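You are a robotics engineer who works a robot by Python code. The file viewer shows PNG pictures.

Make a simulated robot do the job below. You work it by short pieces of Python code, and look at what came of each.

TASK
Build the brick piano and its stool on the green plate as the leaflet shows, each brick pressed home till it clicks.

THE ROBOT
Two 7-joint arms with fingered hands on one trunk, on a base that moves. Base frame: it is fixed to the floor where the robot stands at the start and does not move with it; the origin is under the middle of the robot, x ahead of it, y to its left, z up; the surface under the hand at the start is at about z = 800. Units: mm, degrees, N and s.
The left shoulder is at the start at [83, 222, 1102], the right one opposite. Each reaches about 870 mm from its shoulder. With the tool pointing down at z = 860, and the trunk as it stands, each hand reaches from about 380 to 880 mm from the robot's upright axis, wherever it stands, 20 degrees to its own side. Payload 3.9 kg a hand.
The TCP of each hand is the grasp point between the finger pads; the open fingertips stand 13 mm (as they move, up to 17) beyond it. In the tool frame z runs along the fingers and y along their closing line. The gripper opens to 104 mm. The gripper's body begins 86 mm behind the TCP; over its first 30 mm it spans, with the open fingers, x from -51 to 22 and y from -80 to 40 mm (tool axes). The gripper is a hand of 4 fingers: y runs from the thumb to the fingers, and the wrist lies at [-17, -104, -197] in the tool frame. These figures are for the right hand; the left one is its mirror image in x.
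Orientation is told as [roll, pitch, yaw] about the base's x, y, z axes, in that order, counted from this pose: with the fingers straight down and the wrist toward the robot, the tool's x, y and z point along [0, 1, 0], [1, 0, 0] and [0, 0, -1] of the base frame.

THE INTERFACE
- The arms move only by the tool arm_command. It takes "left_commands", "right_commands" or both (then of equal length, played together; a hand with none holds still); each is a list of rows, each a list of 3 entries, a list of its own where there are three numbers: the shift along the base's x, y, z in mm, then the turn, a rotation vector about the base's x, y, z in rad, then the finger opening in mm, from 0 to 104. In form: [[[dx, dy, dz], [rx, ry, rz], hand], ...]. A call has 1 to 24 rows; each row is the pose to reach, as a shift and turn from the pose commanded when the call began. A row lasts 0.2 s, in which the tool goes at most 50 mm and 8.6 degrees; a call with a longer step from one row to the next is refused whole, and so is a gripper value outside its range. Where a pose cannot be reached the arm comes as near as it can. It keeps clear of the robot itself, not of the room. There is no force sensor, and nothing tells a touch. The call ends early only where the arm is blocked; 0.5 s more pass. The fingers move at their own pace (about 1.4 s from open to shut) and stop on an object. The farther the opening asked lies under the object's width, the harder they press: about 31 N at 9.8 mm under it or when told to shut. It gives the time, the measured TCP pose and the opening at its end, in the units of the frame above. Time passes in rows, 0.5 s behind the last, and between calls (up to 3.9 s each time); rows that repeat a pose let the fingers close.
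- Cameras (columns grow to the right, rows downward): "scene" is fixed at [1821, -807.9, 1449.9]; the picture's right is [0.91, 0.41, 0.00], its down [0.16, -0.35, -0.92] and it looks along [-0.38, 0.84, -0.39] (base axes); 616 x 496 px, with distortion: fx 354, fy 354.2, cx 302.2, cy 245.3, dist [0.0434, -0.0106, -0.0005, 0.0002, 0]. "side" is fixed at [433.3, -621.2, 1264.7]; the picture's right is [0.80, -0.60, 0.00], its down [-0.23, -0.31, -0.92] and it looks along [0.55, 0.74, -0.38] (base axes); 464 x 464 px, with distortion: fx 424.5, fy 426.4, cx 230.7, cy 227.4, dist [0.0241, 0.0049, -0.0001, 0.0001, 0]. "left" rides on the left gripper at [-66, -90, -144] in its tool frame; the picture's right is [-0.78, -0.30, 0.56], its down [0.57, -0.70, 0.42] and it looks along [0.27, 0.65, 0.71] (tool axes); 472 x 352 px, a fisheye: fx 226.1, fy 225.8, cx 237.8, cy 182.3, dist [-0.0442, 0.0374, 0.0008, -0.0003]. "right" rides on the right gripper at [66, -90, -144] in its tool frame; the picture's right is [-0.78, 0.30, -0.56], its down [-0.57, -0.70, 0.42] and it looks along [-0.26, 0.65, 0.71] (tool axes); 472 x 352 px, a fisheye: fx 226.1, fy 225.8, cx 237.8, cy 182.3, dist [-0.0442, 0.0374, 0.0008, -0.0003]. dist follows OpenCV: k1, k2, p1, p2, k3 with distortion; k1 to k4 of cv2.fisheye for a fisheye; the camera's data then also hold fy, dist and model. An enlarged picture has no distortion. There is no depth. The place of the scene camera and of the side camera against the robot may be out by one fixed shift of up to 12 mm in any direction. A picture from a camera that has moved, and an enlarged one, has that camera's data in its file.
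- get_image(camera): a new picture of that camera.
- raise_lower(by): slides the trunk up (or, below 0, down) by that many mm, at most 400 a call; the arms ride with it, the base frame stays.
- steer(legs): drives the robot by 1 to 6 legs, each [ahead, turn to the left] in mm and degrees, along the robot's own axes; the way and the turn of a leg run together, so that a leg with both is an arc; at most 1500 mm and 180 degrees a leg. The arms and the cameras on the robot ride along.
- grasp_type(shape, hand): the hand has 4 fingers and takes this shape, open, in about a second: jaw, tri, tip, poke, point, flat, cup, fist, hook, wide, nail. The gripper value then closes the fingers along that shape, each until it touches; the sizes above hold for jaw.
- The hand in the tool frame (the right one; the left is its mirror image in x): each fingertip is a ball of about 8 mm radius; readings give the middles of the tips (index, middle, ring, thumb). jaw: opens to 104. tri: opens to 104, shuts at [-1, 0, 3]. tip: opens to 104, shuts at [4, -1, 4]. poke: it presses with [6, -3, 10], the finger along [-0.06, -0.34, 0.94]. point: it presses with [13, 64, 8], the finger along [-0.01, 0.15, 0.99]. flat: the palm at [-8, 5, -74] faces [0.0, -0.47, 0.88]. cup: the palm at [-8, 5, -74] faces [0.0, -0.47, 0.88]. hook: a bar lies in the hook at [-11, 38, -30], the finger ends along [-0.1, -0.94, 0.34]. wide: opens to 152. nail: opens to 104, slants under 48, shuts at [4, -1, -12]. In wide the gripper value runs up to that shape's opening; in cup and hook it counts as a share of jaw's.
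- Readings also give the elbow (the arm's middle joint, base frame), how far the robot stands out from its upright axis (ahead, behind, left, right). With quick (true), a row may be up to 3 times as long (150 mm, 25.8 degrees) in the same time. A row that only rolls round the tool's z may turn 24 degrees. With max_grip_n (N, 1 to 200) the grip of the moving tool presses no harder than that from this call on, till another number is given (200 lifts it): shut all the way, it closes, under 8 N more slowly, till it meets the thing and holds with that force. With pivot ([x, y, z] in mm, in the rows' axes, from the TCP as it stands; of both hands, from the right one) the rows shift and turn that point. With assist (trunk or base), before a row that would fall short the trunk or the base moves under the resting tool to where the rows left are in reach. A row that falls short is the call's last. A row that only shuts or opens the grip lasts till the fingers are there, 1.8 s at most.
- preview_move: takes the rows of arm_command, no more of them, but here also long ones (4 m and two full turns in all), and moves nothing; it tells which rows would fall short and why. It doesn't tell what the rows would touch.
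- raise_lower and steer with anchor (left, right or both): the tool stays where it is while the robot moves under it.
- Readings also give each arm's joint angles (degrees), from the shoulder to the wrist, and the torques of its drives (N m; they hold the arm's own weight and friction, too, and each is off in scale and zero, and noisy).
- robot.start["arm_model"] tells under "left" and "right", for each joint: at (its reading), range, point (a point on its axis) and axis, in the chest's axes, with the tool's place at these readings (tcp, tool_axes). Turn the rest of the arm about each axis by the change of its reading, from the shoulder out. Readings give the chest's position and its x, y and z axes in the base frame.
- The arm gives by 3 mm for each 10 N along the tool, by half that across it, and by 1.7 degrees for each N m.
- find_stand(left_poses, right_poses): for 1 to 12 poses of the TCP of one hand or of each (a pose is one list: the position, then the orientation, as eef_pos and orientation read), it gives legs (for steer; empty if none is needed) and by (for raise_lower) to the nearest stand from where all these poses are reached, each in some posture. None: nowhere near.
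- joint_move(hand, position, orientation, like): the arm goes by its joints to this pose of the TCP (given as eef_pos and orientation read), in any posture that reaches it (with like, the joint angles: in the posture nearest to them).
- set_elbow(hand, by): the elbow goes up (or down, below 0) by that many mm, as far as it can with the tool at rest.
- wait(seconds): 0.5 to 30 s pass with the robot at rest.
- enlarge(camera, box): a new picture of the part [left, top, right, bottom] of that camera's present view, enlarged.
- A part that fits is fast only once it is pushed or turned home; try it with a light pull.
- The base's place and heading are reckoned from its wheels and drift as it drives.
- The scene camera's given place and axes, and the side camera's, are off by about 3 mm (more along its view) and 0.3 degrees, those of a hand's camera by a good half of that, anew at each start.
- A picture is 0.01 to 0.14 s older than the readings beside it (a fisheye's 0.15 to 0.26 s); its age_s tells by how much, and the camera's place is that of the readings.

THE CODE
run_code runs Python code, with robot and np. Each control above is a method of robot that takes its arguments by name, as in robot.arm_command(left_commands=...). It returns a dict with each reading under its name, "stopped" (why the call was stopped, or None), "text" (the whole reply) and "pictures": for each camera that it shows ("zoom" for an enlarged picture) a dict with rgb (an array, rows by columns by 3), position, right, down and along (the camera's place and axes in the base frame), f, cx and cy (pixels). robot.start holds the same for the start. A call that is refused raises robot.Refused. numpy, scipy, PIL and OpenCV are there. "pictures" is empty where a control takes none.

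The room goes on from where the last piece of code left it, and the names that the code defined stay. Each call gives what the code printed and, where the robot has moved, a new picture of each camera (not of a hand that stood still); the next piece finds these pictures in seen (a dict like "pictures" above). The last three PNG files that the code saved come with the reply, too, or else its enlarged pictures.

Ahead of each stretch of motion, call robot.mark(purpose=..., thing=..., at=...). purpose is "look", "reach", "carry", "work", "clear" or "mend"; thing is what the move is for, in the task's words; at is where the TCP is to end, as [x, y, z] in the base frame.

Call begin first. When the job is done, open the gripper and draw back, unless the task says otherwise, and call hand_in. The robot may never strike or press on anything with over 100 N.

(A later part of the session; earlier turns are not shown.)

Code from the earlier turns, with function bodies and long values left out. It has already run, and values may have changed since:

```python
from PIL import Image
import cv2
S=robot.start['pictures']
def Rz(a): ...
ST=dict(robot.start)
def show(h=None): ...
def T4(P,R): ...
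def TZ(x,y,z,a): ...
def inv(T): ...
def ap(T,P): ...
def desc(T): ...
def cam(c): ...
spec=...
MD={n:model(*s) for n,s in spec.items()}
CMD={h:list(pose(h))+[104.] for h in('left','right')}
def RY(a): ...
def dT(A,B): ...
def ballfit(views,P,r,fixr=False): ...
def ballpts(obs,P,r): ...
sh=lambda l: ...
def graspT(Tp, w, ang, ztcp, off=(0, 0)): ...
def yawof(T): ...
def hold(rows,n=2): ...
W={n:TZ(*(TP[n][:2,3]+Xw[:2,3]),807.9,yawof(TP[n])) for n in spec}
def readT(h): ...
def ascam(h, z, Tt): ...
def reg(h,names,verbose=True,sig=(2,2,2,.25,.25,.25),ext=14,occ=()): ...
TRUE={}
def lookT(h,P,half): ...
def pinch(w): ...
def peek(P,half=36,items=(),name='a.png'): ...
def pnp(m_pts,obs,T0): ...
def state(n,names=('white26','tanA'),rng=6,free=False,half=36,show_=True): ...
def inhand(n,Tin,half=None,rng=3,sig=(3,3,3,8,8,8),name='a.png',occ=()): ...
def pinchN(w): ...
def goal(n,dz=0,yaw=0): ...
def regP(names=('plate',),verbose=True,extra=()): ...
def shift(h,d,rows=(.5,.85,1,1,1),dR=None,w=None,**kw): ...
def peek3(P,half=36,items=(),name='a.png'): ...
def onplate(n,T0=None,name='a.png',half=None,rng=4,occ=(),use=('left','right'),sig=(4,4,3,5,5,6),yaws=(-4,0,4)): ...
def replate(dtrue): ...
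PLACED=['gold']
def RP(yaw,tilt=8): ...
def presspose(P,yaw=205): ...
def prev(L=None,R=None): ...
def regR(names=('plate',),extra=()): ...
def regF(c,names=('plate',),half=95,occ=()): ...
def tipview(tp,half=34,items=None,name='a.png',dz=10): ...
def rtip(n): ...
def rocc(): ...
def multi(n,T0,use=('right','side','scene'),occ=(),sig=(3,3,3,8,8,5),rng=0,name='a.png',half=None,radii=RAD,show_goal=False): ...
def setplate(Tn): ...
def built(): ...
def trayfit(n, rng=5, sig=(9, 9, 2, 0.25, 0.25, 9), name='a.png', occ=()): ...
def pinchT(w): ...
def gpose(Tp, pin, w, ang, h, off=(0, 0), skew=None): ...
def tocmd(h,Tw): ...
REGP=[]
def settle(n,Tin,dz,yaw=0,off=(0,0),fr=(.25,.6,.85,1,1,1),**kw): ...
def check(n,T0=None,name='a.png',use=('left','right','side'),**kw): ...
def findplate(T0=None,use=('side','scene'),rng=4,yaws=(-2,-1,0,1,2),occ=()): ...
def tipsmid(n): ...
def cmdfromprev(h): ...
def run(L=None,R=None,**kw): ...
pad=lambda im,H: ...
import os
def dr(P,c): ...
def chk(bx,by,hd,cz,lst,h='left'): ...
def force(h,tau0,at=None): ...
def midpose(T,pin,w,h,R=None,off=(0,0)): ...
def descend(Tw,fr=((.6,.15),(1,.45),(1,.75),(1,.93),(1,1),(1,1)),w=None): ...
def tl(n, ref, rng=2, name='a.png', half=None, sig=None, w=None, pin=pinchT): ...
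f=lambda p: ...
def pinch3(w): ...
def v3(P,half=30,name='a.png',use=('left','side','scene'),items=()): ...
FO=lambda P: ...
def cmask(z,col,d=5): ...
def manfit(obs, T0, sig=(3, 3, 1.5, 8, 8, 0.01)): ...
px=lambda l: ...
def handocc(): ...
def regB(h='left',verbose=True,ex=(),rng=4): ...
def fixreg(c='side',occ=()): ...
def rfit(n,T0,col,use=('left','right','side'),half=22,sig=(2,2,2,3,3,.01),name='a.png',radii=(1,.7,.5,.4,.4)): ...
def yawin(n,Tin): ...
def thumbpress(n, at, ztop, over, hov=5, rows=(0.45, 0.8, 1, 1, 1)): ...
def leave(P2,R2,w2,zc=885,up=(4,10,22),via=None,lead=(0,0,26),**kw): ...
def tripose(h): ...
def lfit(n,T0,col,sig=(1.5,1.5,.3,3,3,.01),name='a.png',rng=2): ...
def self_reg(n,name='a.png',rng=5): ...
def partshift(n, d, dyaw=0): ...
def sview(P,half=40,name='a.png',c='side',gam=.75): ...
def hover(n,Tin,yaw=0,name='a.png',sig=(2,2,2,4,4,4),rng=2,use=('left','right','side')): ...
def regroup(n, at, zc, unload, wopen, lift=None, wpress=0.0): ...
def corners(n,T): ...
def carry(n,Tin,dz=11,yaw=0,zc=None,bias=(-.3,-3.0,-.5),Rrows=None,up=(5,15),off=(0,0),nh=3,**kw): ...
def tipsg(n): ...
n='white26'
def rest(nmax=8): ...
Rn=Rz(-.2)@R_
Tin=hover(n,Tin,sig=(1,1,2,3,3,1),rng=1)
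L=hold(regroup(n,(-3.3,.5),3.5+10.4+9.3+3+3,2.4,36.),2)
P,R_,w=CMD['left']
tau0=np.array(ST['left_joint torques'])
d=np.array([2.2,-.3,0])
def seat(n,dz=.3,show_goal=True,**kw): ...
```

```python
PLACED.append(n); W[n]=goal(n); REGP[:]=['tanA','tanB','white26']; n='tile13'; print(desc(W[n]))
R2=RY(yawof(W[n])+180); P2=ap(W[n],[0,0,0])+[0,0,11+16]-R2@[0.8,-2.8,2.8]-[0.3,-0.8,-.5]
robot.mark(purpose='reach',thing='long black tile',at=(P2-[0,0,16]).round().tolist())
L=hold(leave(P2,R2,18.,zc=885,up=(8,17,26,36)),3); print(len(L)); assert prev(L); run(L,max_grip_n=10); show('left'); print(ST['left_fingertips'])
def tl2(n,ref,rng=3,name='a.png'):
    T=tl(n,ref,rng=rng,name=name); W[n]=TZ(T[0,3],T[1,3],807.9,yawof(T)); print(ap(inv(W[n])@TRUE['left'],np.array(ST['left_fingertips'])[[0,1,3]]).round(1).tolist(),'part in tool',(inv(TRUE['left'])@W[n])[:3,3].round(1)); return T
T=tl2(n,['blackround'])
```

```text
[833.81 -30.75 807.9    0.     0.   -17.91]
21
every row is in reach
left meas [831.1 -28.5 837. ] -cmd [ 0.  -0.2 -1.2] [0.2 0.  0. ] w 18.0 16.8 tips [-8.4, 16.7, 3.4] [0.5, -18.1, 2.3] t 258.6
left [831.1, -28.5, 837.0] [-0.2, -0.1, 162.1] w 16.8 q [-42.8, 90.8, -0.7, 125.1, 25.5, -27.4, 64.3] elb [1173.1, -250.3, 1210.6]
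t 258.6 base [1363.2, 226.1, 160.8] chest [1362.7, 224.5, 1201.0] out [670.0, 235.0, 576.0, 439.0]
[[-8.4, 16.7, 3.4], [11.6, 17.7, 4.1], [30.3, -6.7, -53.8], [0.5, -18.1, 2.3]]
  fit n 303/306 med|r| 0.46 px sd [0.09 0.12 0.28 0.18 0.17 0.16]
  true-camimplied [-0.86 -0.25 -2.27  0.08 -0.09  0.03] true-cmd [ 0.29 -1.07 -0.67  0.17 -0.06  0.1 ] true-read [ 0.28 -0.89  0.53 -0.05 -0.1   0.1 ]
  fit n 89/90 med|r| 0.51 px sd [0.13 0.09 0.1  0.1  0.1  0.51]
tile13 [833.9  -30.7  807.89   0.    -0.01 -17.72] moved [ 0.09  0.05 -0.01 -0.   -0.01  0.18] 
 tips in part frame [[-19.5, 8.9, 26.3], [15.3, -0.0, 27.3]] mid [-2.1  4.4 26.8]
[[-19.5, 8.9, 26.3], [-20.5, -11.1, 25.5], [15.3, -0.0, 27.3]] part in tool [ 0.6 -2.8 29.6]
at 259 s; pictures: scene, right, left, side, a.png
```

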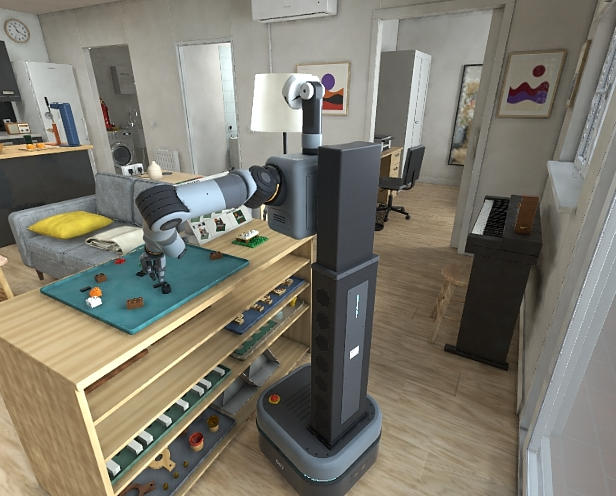

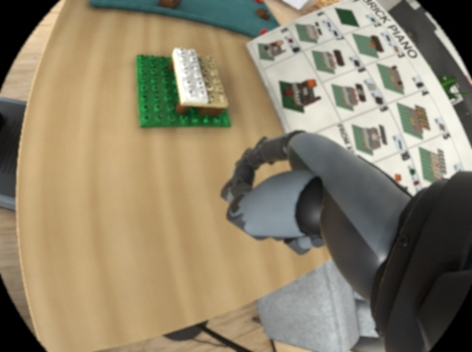

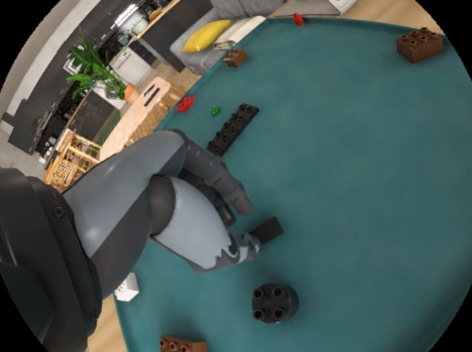

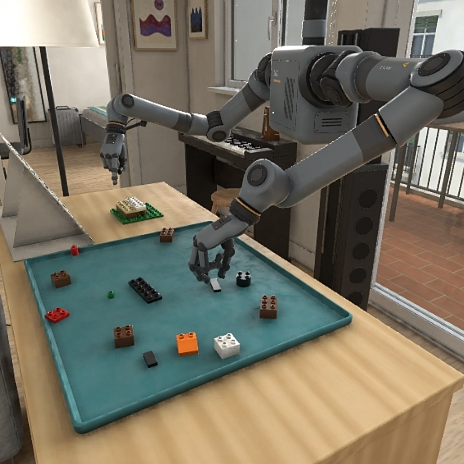

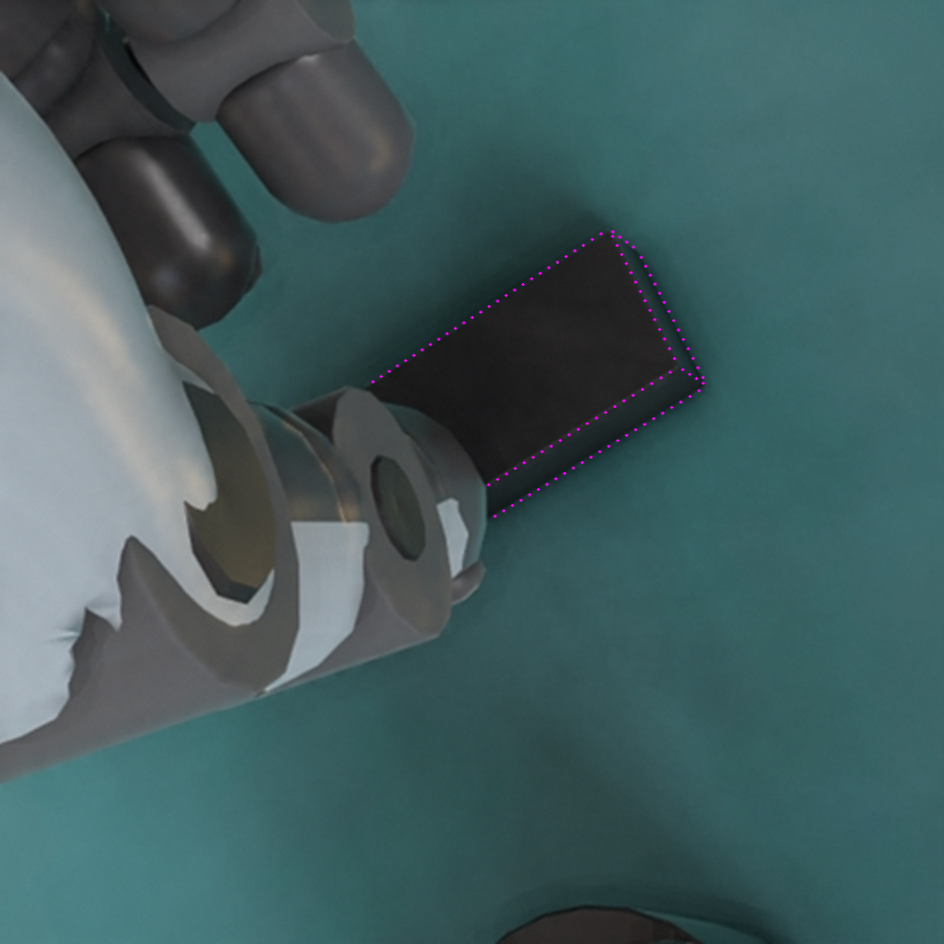

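```python
L=descend(partshift(n,[0,0,-17.2],0.1),fr=((.8,.3),(1,.7),(1,.93),(1,1),(1,1),(1,1))); run(L)
T=tl2(n,['blackround'],name=None); z=sview(W[n][:3,3]+[0,0,10],36)
```

```text
step [  0.    0.  -17.2]
left meas [830.4 -27.8 821.8] -cmd [-0.7  0.5  0.8] [ 0.1  0.1 -0.1] w 18.0 17.1 tips [-8.4, 16.7, 3.4] [0.5, -18.1, 2.3] t 259.9
  fit n 300/307 med|r| 0.53 px sd [0.09 0.12 0.25 0.18 0.17 0.17]
  true-camimplied [ 0.24 -0.75 -1.3   0.02 -0.13  0.03] true-cmd [-0.16 -0.23 -0.18  0.15 -0.07  0.03] true-read [ 0.53 -0.76 -0.98  0.02 -0.14  0.13]
  fit n 71/74 med|r| 0.48 px sd [0.21 0.11 0.1  0.1  0.1  0.71]
tile13 [832.93 -30.48 807.9    0.    -0.01 -17.65] moved [-0.97  0.22 -0.   -0.   -0.01  0.07] 
 tips in part frame [[-19.2, 9.7, 9.5], [15.6, 0.7, 10.6]] mid [-1.8  5.2 10.1]
[[-19.2, 9.7, 9.5], [-20.2, -10.3, 8.8], [15.6, 0.7, 10.6]] part in tool [ 1.3 -2.5 12.9]
at 260 s; pictures: scene, left, side, a.png
```

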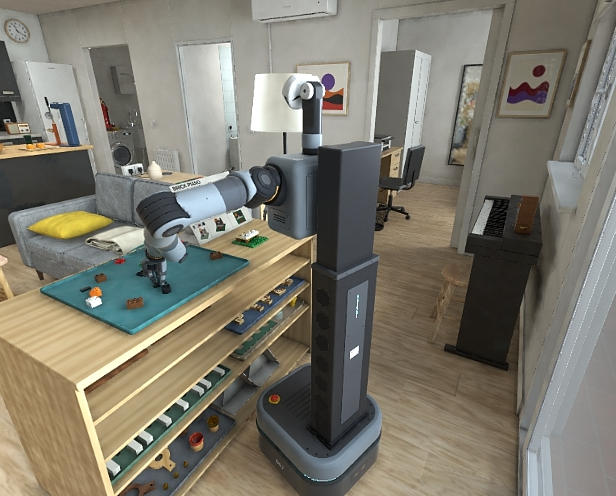

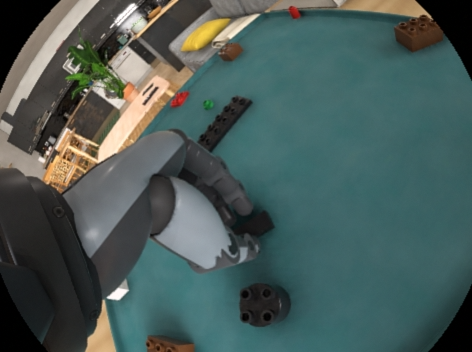

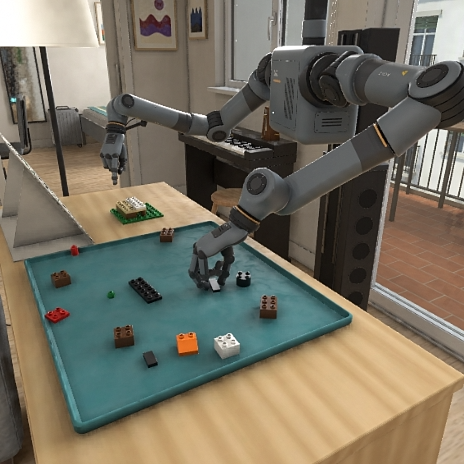

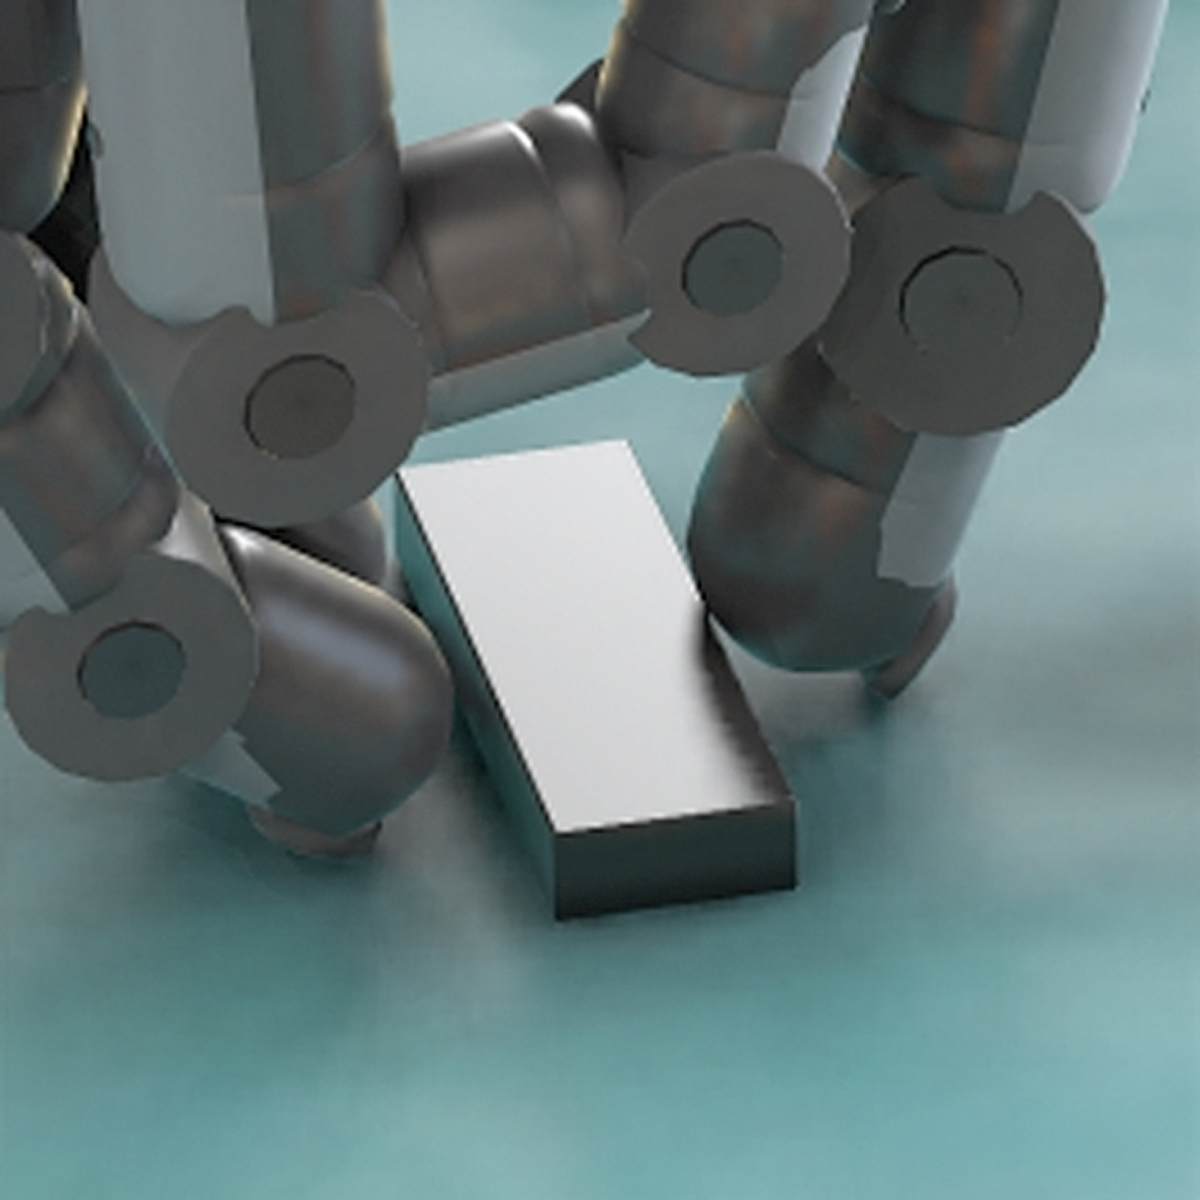

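```python
P,R_,w=CMD['left']; run([(P+[0,0,-.9],R_,0.)]*6,max_grip_n=5); print(ST['left_fingertips'])
oc=[(handocc(),readT('left'))]; reg('left',['blackround'],occ=oc,sig=(6,6,3,.25,.25,.25))
Tin=inhand(n,inv(TRUE['left'])@W[n],name='b.png',sig=(3,3,1,3,10,8)); print(ap(inv(Tin),np.array(ST['left_fingertips'])[[0,1,3]]).round(1).tolist())
z=sview(W[n][:3,3]+[0,0,10],36)
```

```text
left meas [830.7 -28.8 820.7] -cmd [-0.4 -0.5  0.6] [ 0.2  0.2 -0.1] w 0.0 10.3 tips [-7.9, 13.6, 4.6] [-0.3, -13.2, 2.8] t 261.5
[[-7.9, 13.6, 4.6], [10.6, 11.2, 3.2], [29.9, -6.3, -60.5], [-0.3, -13.2, 2.8]]
  fit n 304/306 med|r| 0.50 px sd [0.09 0.12 0.25 0.18 0.17 0.16]
  true-camimplied [ 0.13 -0.98 -2.09  0.09 -0.07  0.07] true-cmd [ 0.48 -0.44  0.37  0.13 -0.03 -0.07] true-read [ 0.87  0.04 -0.23 -0.03 -0.19  0.03]
  fit n 60/62 med|r| 0.28 px sd [0.62 0.17 0.92 1.05 1.17 0.73]
tile13 [831.17 -30.06 807.81   0.39  -1.79 -15.54] slip in tool axes [ 0.14  1.8   0.09  1.77 -0.43 -2.12] tips [[-13.0, 9.9, 8.4], [13.5, 1.2, 9.4]]
[[-13.0, 9.9, 8.4], [-11.3, -8.7, 9.8], [13.5, 1.2, 9.4]]
at 262 s; pictures: scene, left, side, b.png, a.png
```

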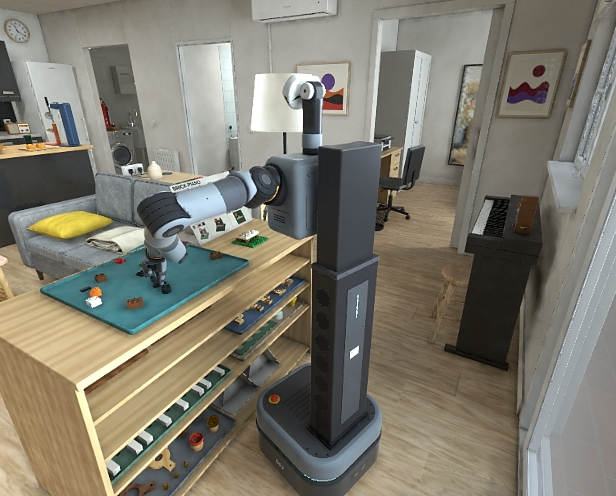

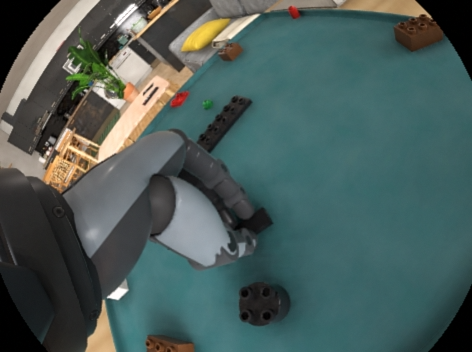

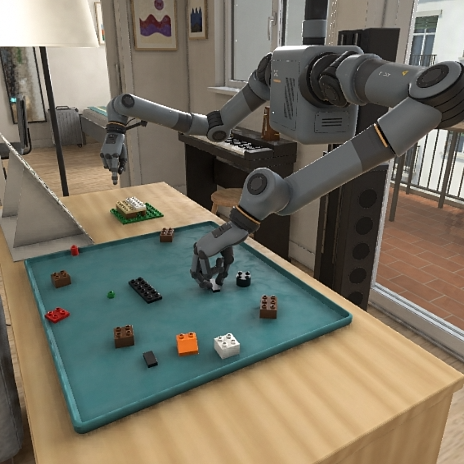

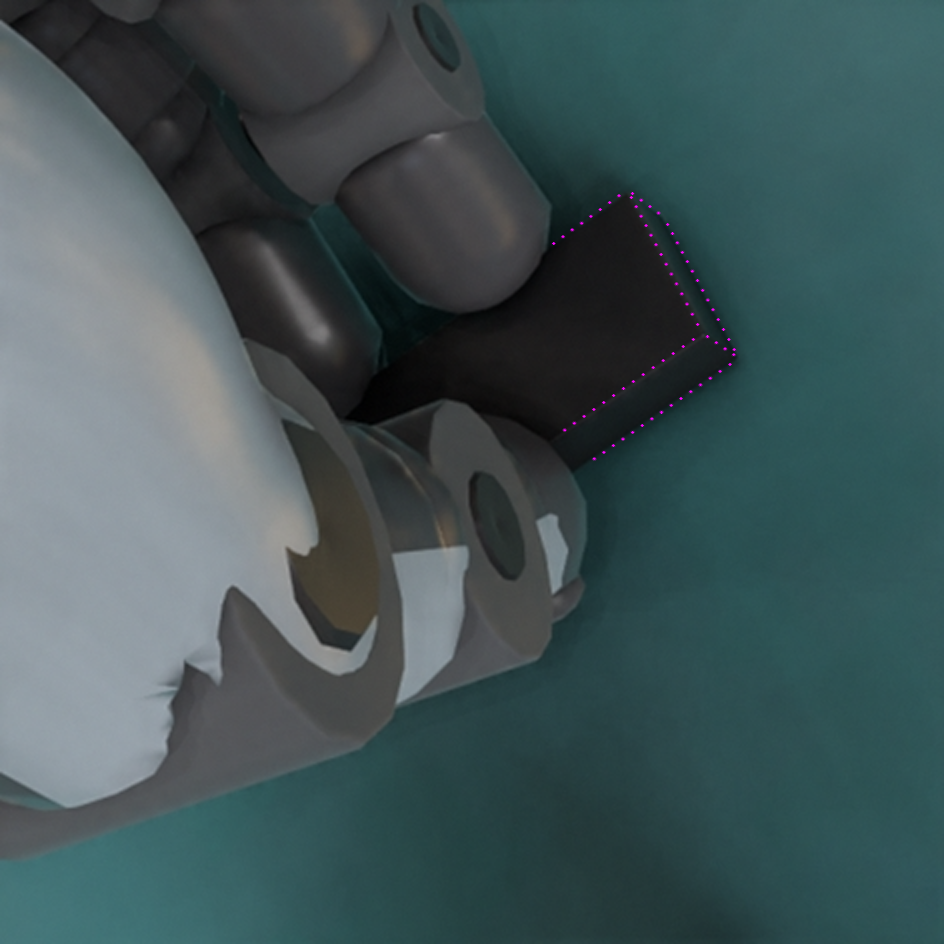

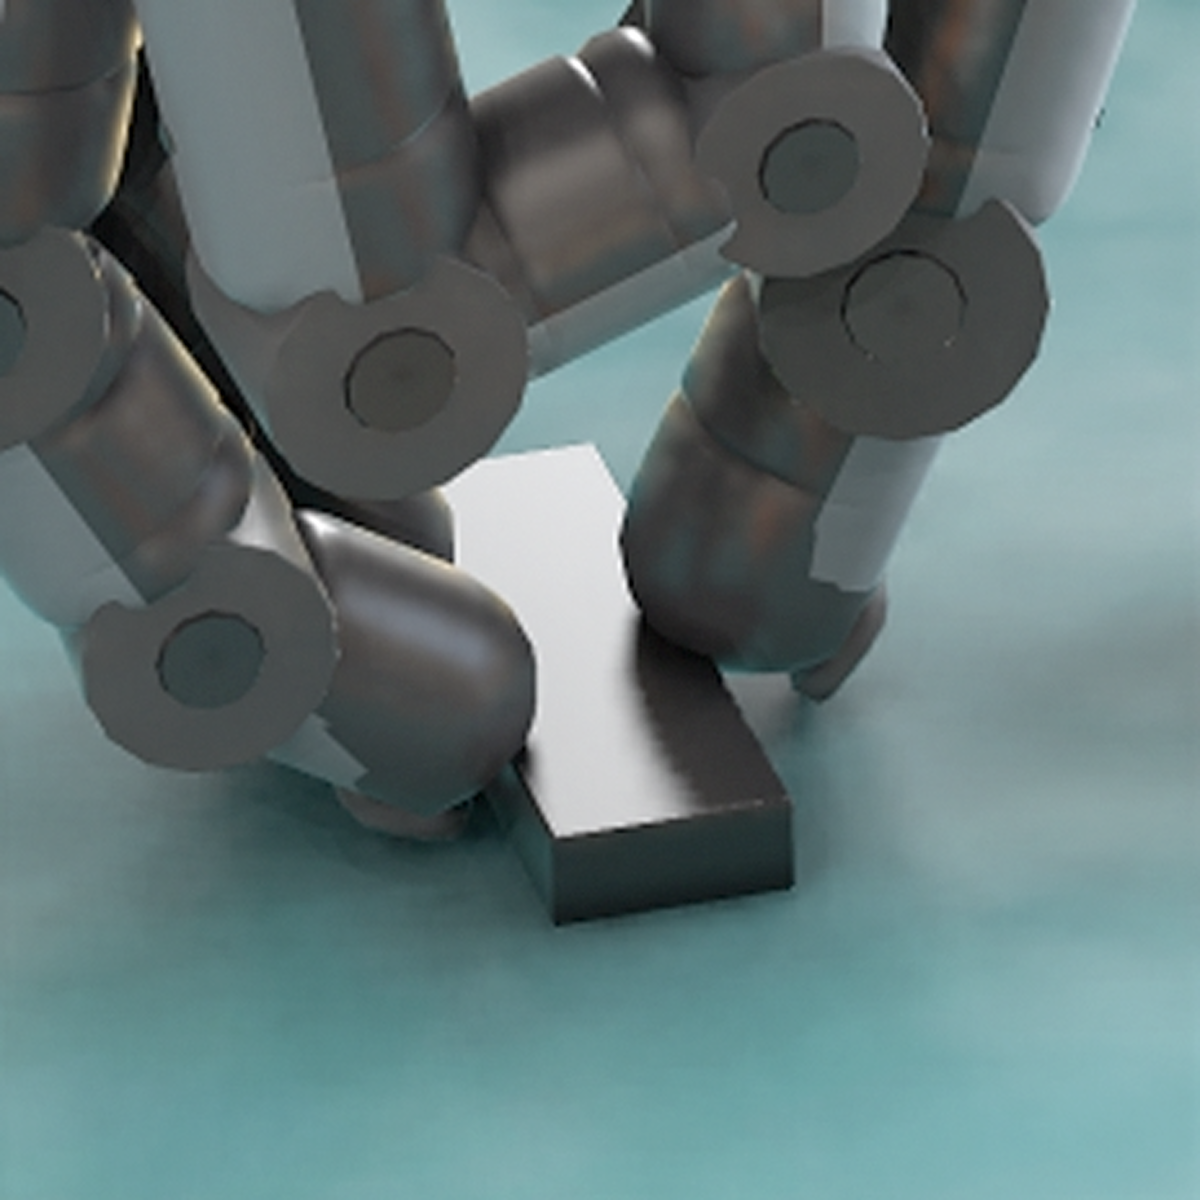

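```python
robot.mark(purpose='carry',thing='long black tile',at=goal(n,14)[:3,3].round().tolist())
P,R_,w=CMD['left']; run([(P+[0,0,z],R_,w) for z in(1,2.5,5,8,8,8,8)]); print(ST['left_fingertips'])
oc=[(handocc(),readT('left'))]; reg('left',['blackround'],occ=oc,sig=(6,6,3,.25,.25,.25))
Tin2=inhand(n,Tin,name='b.png',sig=(3,3,3,8,10,8)); print(ap(inv(Tin2),np.array(ST['left_fingertips'])[[0,1,3]]).round(1).tolist())
z=sview(W[n][:3,3]+[0,0,12],36)
```

```text
left meas [831.9 -27.4 828.4] -cmd [0.8 0.9 0.3] [ 0.2  0.2 -0.1] w 0.0 0.2 tips [-6.9, 6.7, 3.4] [0.7, -6.1, 3.3] t 263.4
[[-6.9, 6.7, 3.4], [10.9, 3.1, 3.5], [30.1, -6.8, -54.5], [0.7, -6.1, 3.3]]
  fit n 301/306 med|r| 0.49 px sd [0.09 0.12 0.26 0.18 0.17 0.16]
  true-camimplied [-0.3   0.11 -1.64  0.05 -0.12  0.02] true-cmd [ 0.75 -0.67 -0.3   0.23 -0.09 -0.  ] true-read [-0.06 -1.59 -0.6   0.08 -0.25  0.09]
  fit n 43/66 med|r| 0.52 px sd [1.62 0.32 2.58 2.25 7.92 1.31]
tile13 [832.14 -30.11 814.58  -4.29  -3.17 -10.53] slip in tool axes [-0.35 -0.6   0.56  1.72  4.67 -4.75] tips [[-5.7, 8.0, 10.8], [6.0, -1.1, 9.5]]
[[-5.7, 8.0, 10.8], [-4.4, -10.1, 9.2], [6.0, -1.1, 9.5]]
at 263 s; pictures: scene, left, side, b.png, a.png
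```

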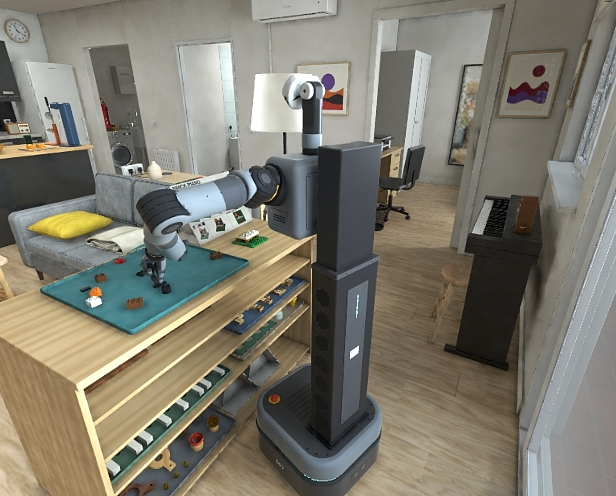

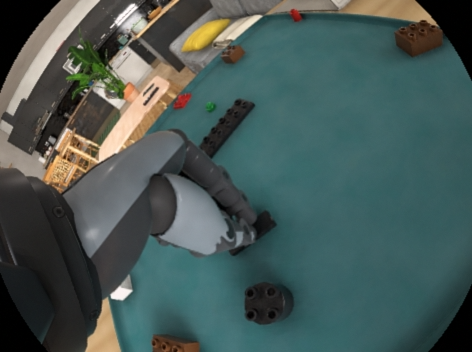

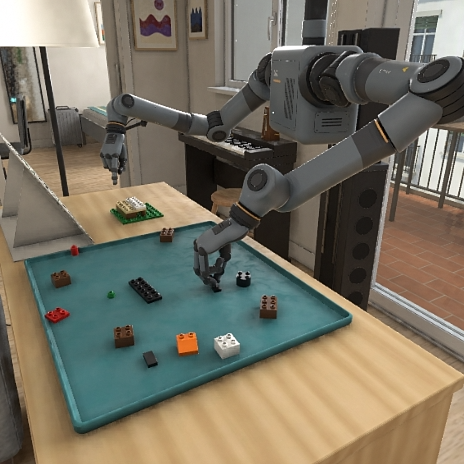

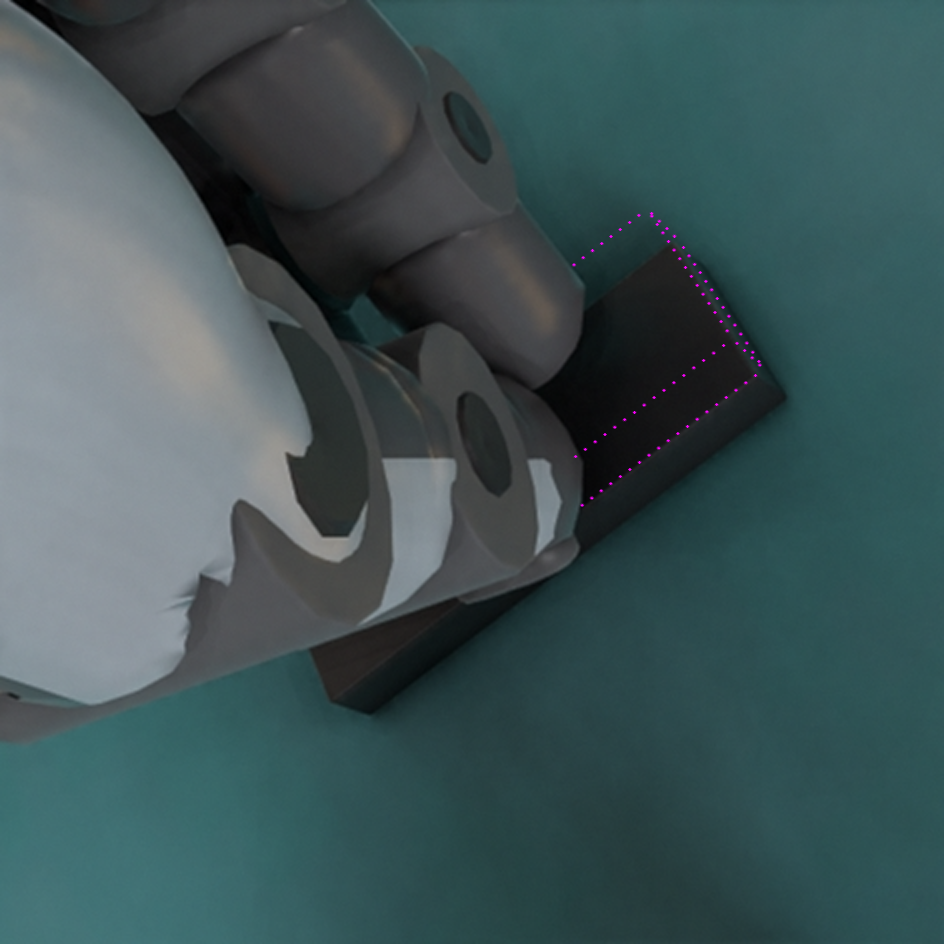

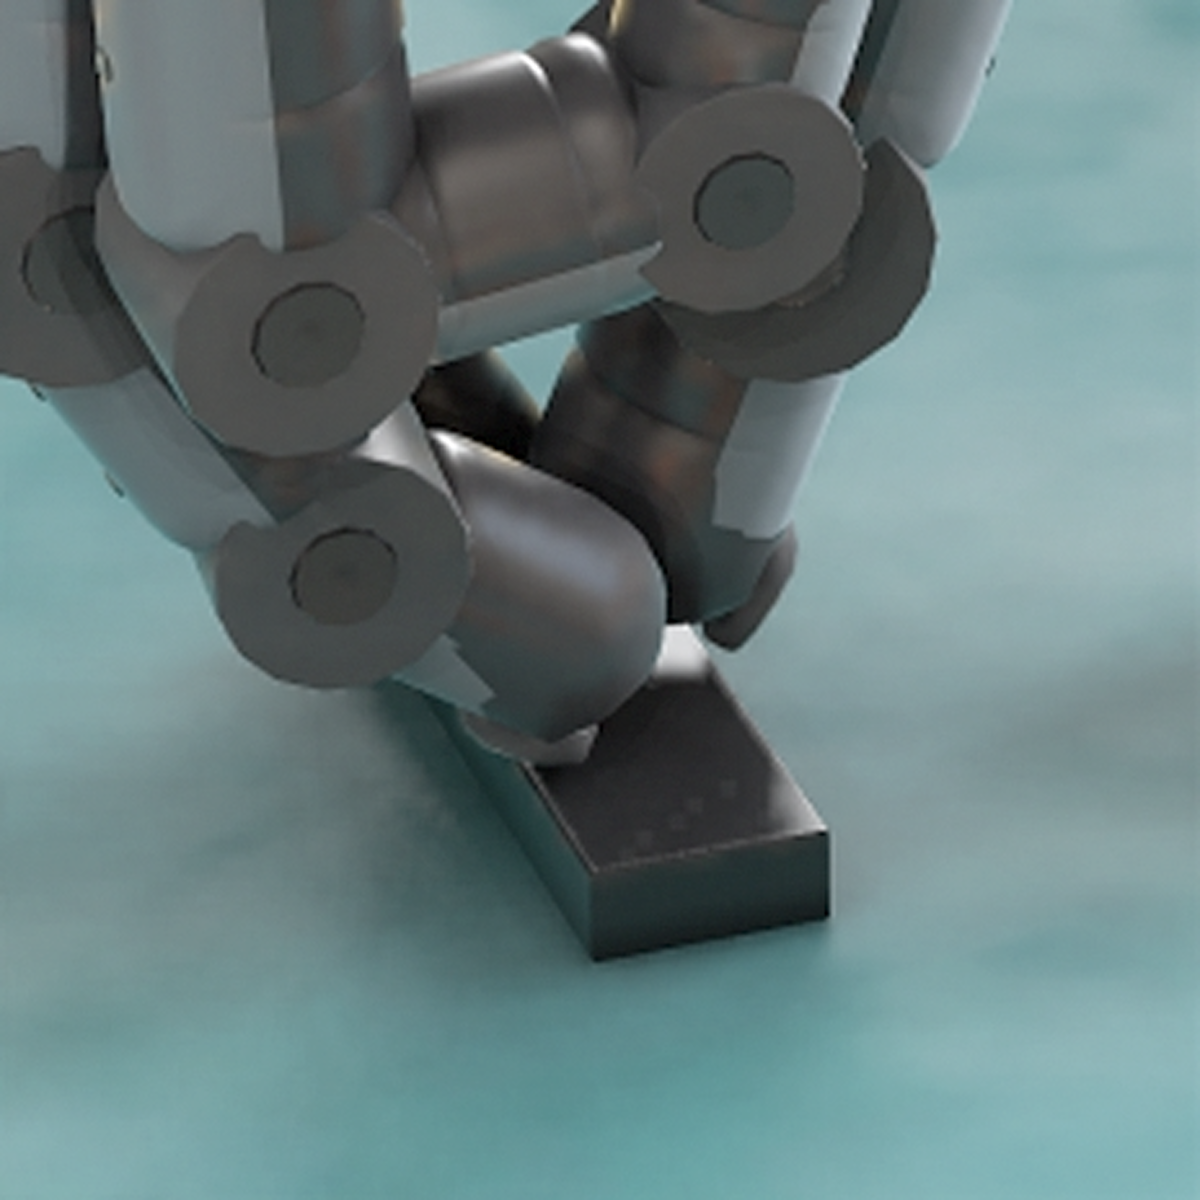

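```python
import json,glob
fs=sorted(glob.glob('pics/*.json'),key=lambda f:int(os.path.basename(f).split('_')[0]))
print(json.load(open(fs[400])))
rows=[]
for f in fs:
    j=json.load(open(f)); 
    if 'zoom' not in f: rows.append((os.path.basename(f),j.get('time'),np.round(j['position']).tolist()))
print([r for r in rows if 'left' in r[0]][20:75])
```

```text
{'position': [946.0, 710.8, 1009.7], 'right': [-0.7398, 0.3774, 0.5569], 'down': [0.1329, 0.8934, -0.429], 'along': [-0.6595, -0.2434, -0.7112], 'f': 1499.6, 'cx': 884.2, 'cy': 1007.8, 'age_s': 0.229}
[('128_left.json', None, [857.0, 162.0, 989.0]), ('138_left.json', None, [857.0, 162.0, 989.0]), ('140_left.json', None, [857.0, 162.0, 989.0]), ('143_left.json', None, [857.0, 162.0, 989.0]), ('148_left.json', None, [827.0, 189.0, 965.0]), ('151_left.json', None, [827.0, 189.0, 965.0]), ('156_left.json', None, [827.0, 189.0, 965.0]), ('159_left.json', None, [827.0, 189.0, 965.0]), ('161_left.json', None, [827.0, 192.0, 967.0]), ('164_left.json', None, [827.0, 192.0, 967.0]), ('166_left.json', None, [827.0, 190.0, 973.0]), ('170_left.json', None, [827.0, 190.0, 973.0]), ('181_left.json', None, [843.0, 133.0, 965.0]), ('186_left.json', None, [843.0, 133.0, 965.0]), ('188_left.json', None, [844.0, 135.0, 965.0]), ('193_left.json', None, [844.0, 135.0, 965.0]), ('195_left.json', None, [843.0, 135.0, 989.0]), ('200_left.json', None, [843.0, 134.0, 989.0]), ('202_left.json', None, [843.0, 134.0, 989.0]), ('204_left.json', None, [830.0, 108.0, 977.0]), ('209_left.json', None, [830.0, 108.0, 977.0]), ('211_left.json', None, [830.0, 109.0, 950.0]), ('216_left.json', None, [830.0, 109.0, 950.0]), ('221_left.json', None, [831.0, 108.0, 952.0]), ('227_left.json', None, [831.0, 108.0, 952.0]), ('229_left.json', None, [832.0, 108.0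, 954.0]), ('235_left.json', None, [832.0, 108.0, 954.0]), ('237_left.json', None, [832.0, 108.0, 954.0]), ('243_left.json', None, [832.0, 108.0, 954.0]), ('245_left.json', None, [830.0, 108.0, 978.0]), ('251_left.json', None, [830.0, 108.0, 978.0]), ('256_left.json', None, [831.0, 111.0, 948.0]), ('262_left.json', None, [831.0, 111.0, 948.0]), ('264_left.json', None, [830.0, 112.0, 962.0]), ('270_left.json', None, [830.0, 112.0, 962.0]), ('275_left.json', None, [831.0, 112.0, 947.0]), ('281_left.json', None, [831.0, 112.0, 947.0]), ('283_left.json', None, [830.0, 112.0, 947.0]), ('289_left.json', None, [830.0, 112.0, 947.0]), ('291_left.json', None, [829.0, 111.0, 966.0]), ('297_left.json', None, [829.0, 111.0, 966.0]), ('300_left.json', None, [894.0, 567.0, 963.0]), ('305_left.json', None, [894.0, 567.0, 963.0]), ('307_left.json', None, [892.0, 563.0, 953.0]), ('315_left.json', None, [892.0, 563.0, 953.0]), ('317_left.json', None, [892.0, 564.0, 952.0]), ('325_left.json', None, [892.0, 564.0, 952.0]), ('327_left.json', None, [894.0, 564.0, 950.0]), ('338_left.json', None, [894.0, 564.0, 950.0]), ('345_left.json', None, [914.0, 203.0, 1029.0]), ('355_left.json', None, [898.0, -122.0, 993.0]), ('362_left.json', None, [899.0, -123.0, 991.0]), ('369_left.json', None, [900.0, -123.0, 991.0]), ('379_left.json', None, [899.0, -123.0, 991.0]), ('393_left.json', None, [898.0, -122.0, 992.0])]
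at 263 s; pictures: none, as the robot has not moved
```

```python
idx=[i for i in list(range(212,316)) if os.path.exists('pics/%03d_zoom.png'%i)]
sel=[]
for i in idx:
    j=json.load(open('pics/%03d_zoom.json'%i))
    if j['position'][2]>1100: sel.append(i)
print(sel)
ims=[]
for i in sel[:20]:
    im=np.array(Image.open('pics/%03d_zoom.png'%i).convert('RGB')); s=min(im.shape[:2]); im=im[:s,(im.shape[1]-s)//2:][:,:s]; im=cv2.resize(im,(464,464)); cv2.putText(im,str(i),(5,25),0,.8,(255,255,255),2); ims.append(im)
while len(ims)%4: ims.append(np.zeros_like(ims[0]))
Image.fromarray(np.vstack([np.hstack(ims[k:k+4]) for k in range(0,len(ims),4)])).save('a.png')
```

```text
[215, 217, 226, 234, 242, 250, 261, 269, 280, 288, 296, 304, 311, 314]
at 263 s; pictures: a.png
```

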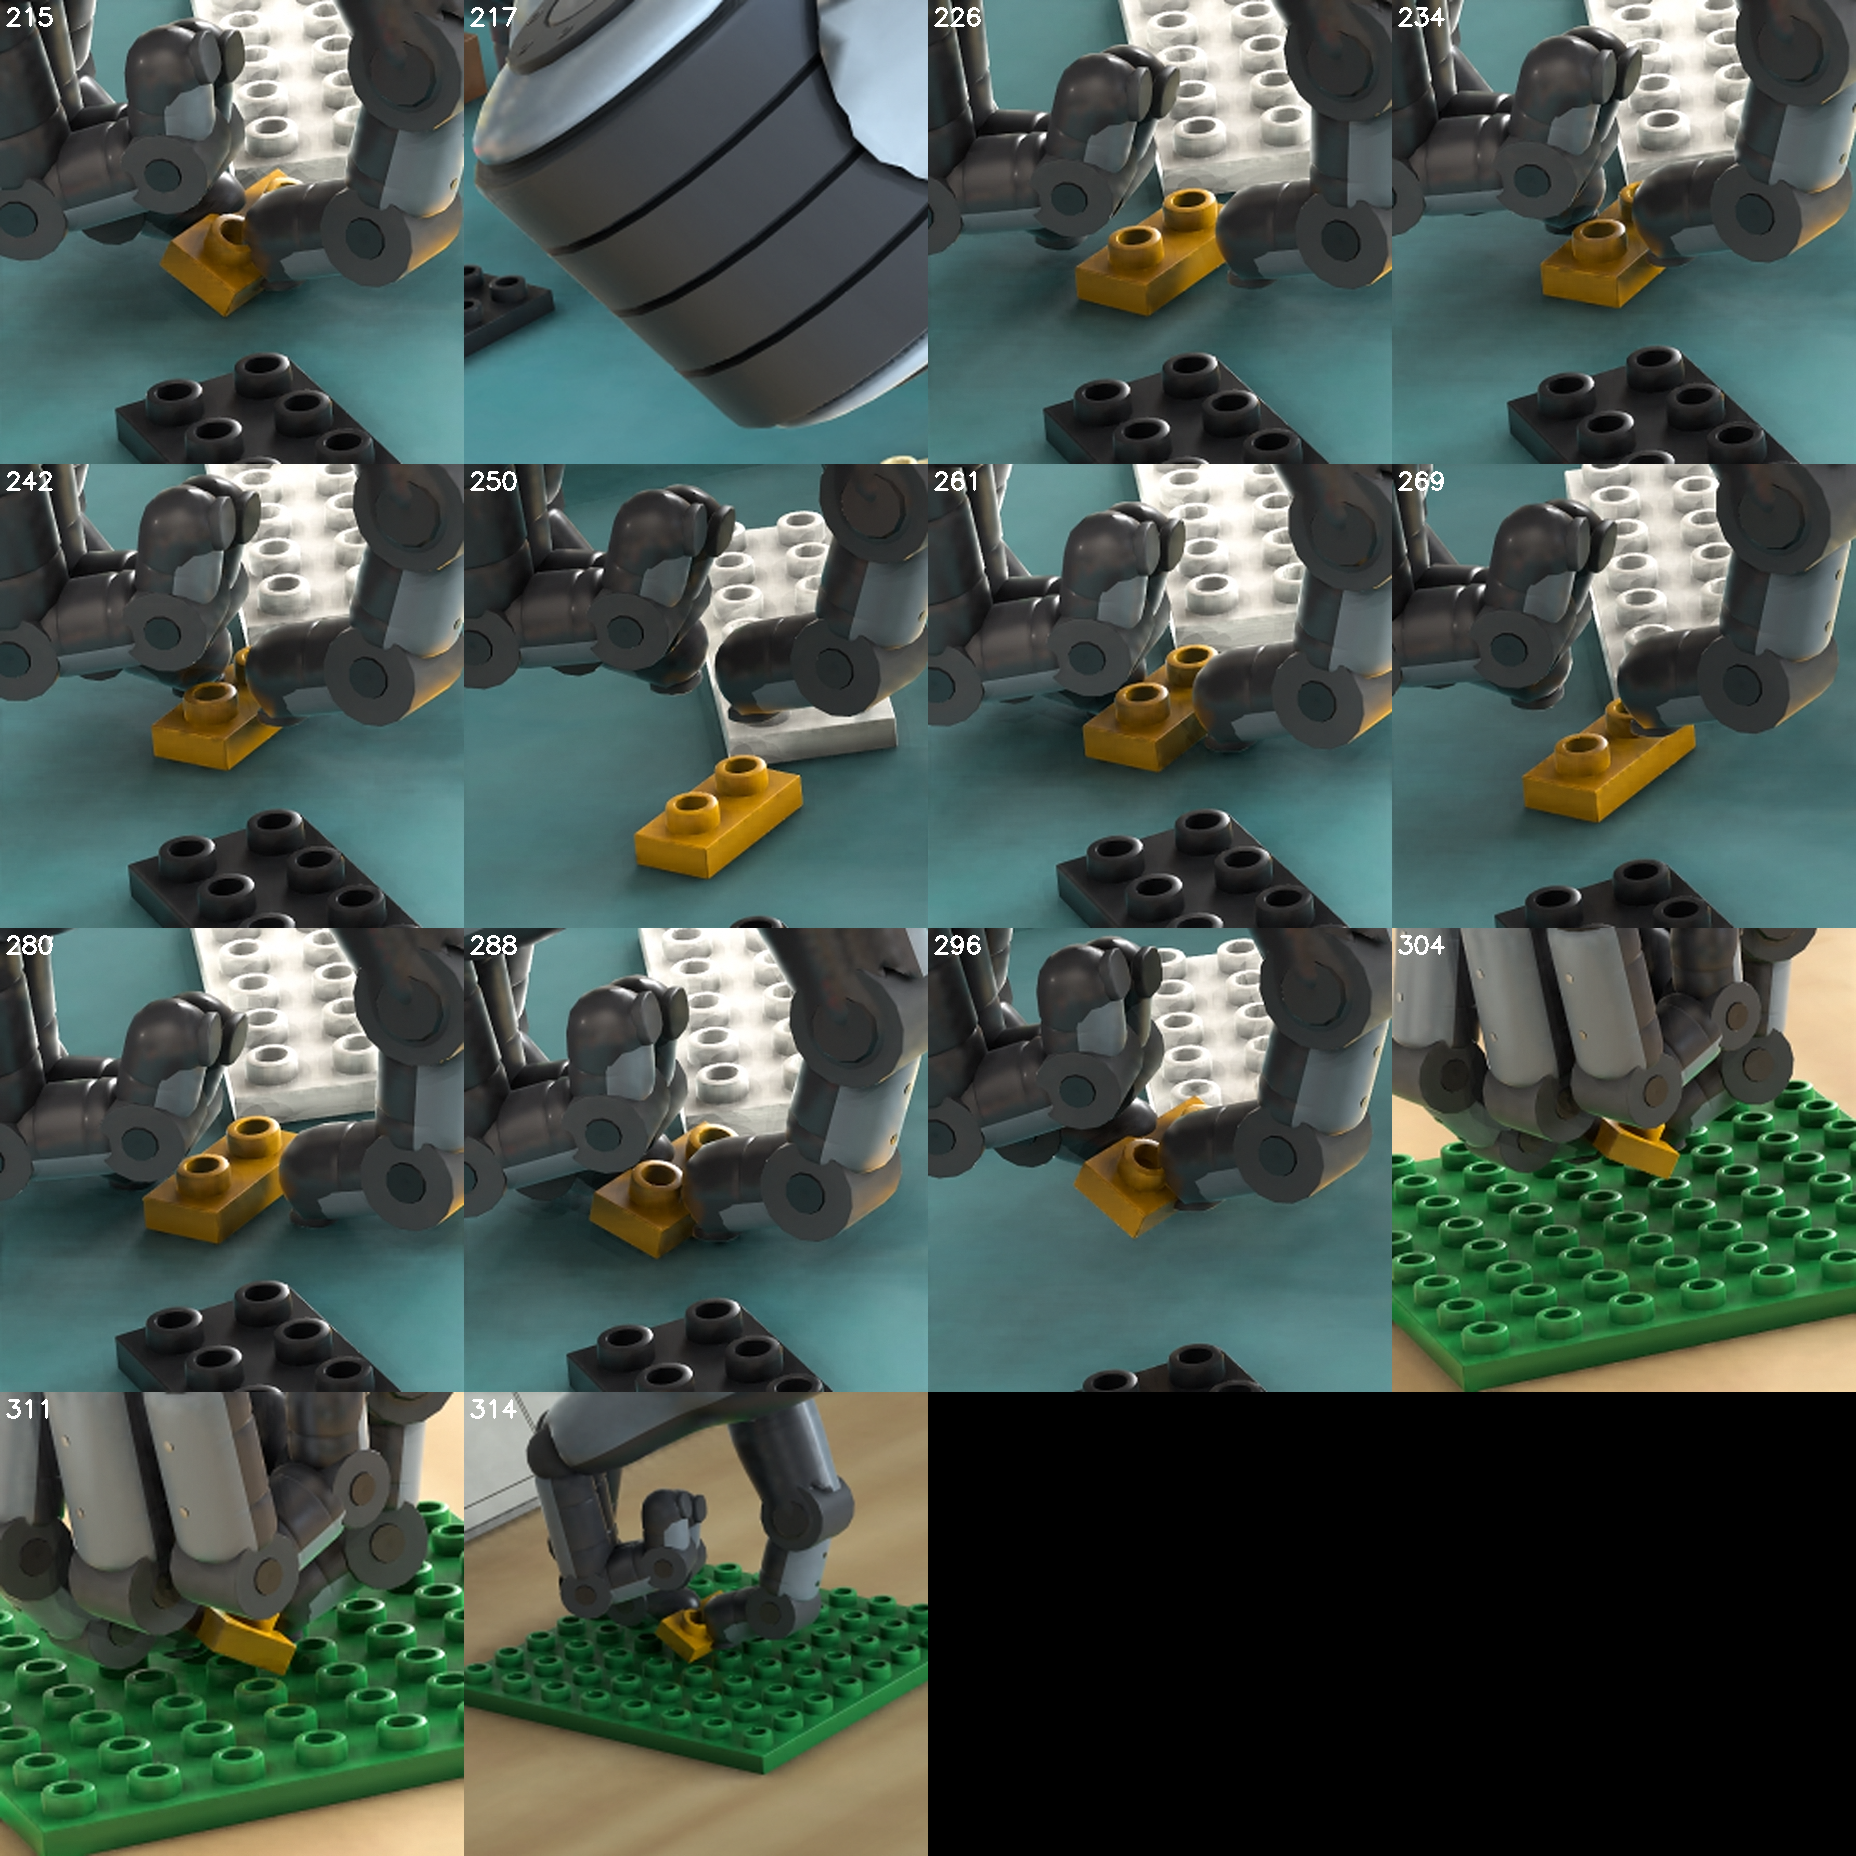

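```python
T=tl2(n,['blackround'],rng=4,name='b.png')
robot.mark(purpose='mend',thing='long black tile',at=(W[n][:3,3]+[0,0,11]).round().tolist())
Rw=RY(yawof(W[n])+180); Tw=T4(W[n][:3,3]+[0,0,10.3]-Rw@[1.0,-0.8,0],Rw); Pc,Rc=tocmd('left',Tw); P,R_,w=CMD['left']; print(Pc-P)
run([(P+[0,0,.5],R_,20.),(P+(Pc-P)*[.7,.7,0],Rc,20.),(P+(Pc-P)*[1,1,.3],Rc,20.),(P+(Pc-P)*[1,1,.7],Rc,20.),(Pc,Rc,20.),(Pc,Rc,20.),(Pc,Rc,20.)])
T=tl2(n,['blackround'],name=None); z=sview(W[n][:3,3]+[0,0,10],36)
```

```text
fit n 301/306 med|r| 0.50 px sd [0.09 0.12 0.26 0.18 0.17 0.16]
  true-camimplied [-0.31  0.09 -1.66  0.05 -0.12  0.03] true-cmd [ 0.75 -0.69 -0.32  0.23 -0.09  0.  ] true-read [-0.07 -1.61 -0.62  0.08 -0.25  0.1 ]
  fit n 92/94 med|r| 0.42 px sd [0.09 0.1  0.1  0.1  0.1  0.26]
tile13 [831.8  -30.62 807.9    0.01  -0.01 -12.4 ] moved [-1.13 -0.14 -0.    0.   -0.01  5.25] 
 tips in part frame [[-6.3, 9.1, 16.5], [5.7, 0.3, 16.6]] mid [-0.3  4.7 16.5]
[[-6.3, 9.1, 16.5], [-4.4, -9.0, 16.3], [5.7, 0.3, 16.6]] part in tool [ 1.6 -0.4 19.9]
[-0.60527292 -0.45750813 -9.58120482]
left meas [830.4 -28.1 820.8] -cmd [-0.1  0.7  2.3] [ 0.4  0.  -0.1] w 20.0 20.8 tips [-8.3, 17.6, 4.1] [-0.3, -17.2, 3.1] t 265.7
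  fit n 301/307 med|r| 0.49 px sd [0.08 0.13 0.25 0.18 0.16 0.16]
  true-camimplied [-0.16  0.28 -0.75  0.04 -0.09  0.04] true-cmd [ 0.46  0.34  1.85  0.33 -0.13  0.  ] true-read [ 0.55 -0.34 -0.43 -0.03 -0.13  0.09]
  fit n 66/69 med|r| 0.47 px sd [0.23 0.11 0.1  0.1  0.1  0.79]
tile13 [831.85 -30.57 807.9    0.    -0.   -12.23] moved [ 0.05  0.04 -0.    0.   -0.    0.17] 
 tips in part frame [[-18.9, 10.3, 8.4], [15.9, 2.1, 9.4]] mid [-1.5  6.2  8.9]
[[-18.9, 10.3, 8.4], [-19.9, -9.2, 8.2], [15.9, 2.1, 9.4]] part in tool [ 1.9 -1.3 12.5]
at 266 s; pictures: scene, left, side, b.png, a.png
```

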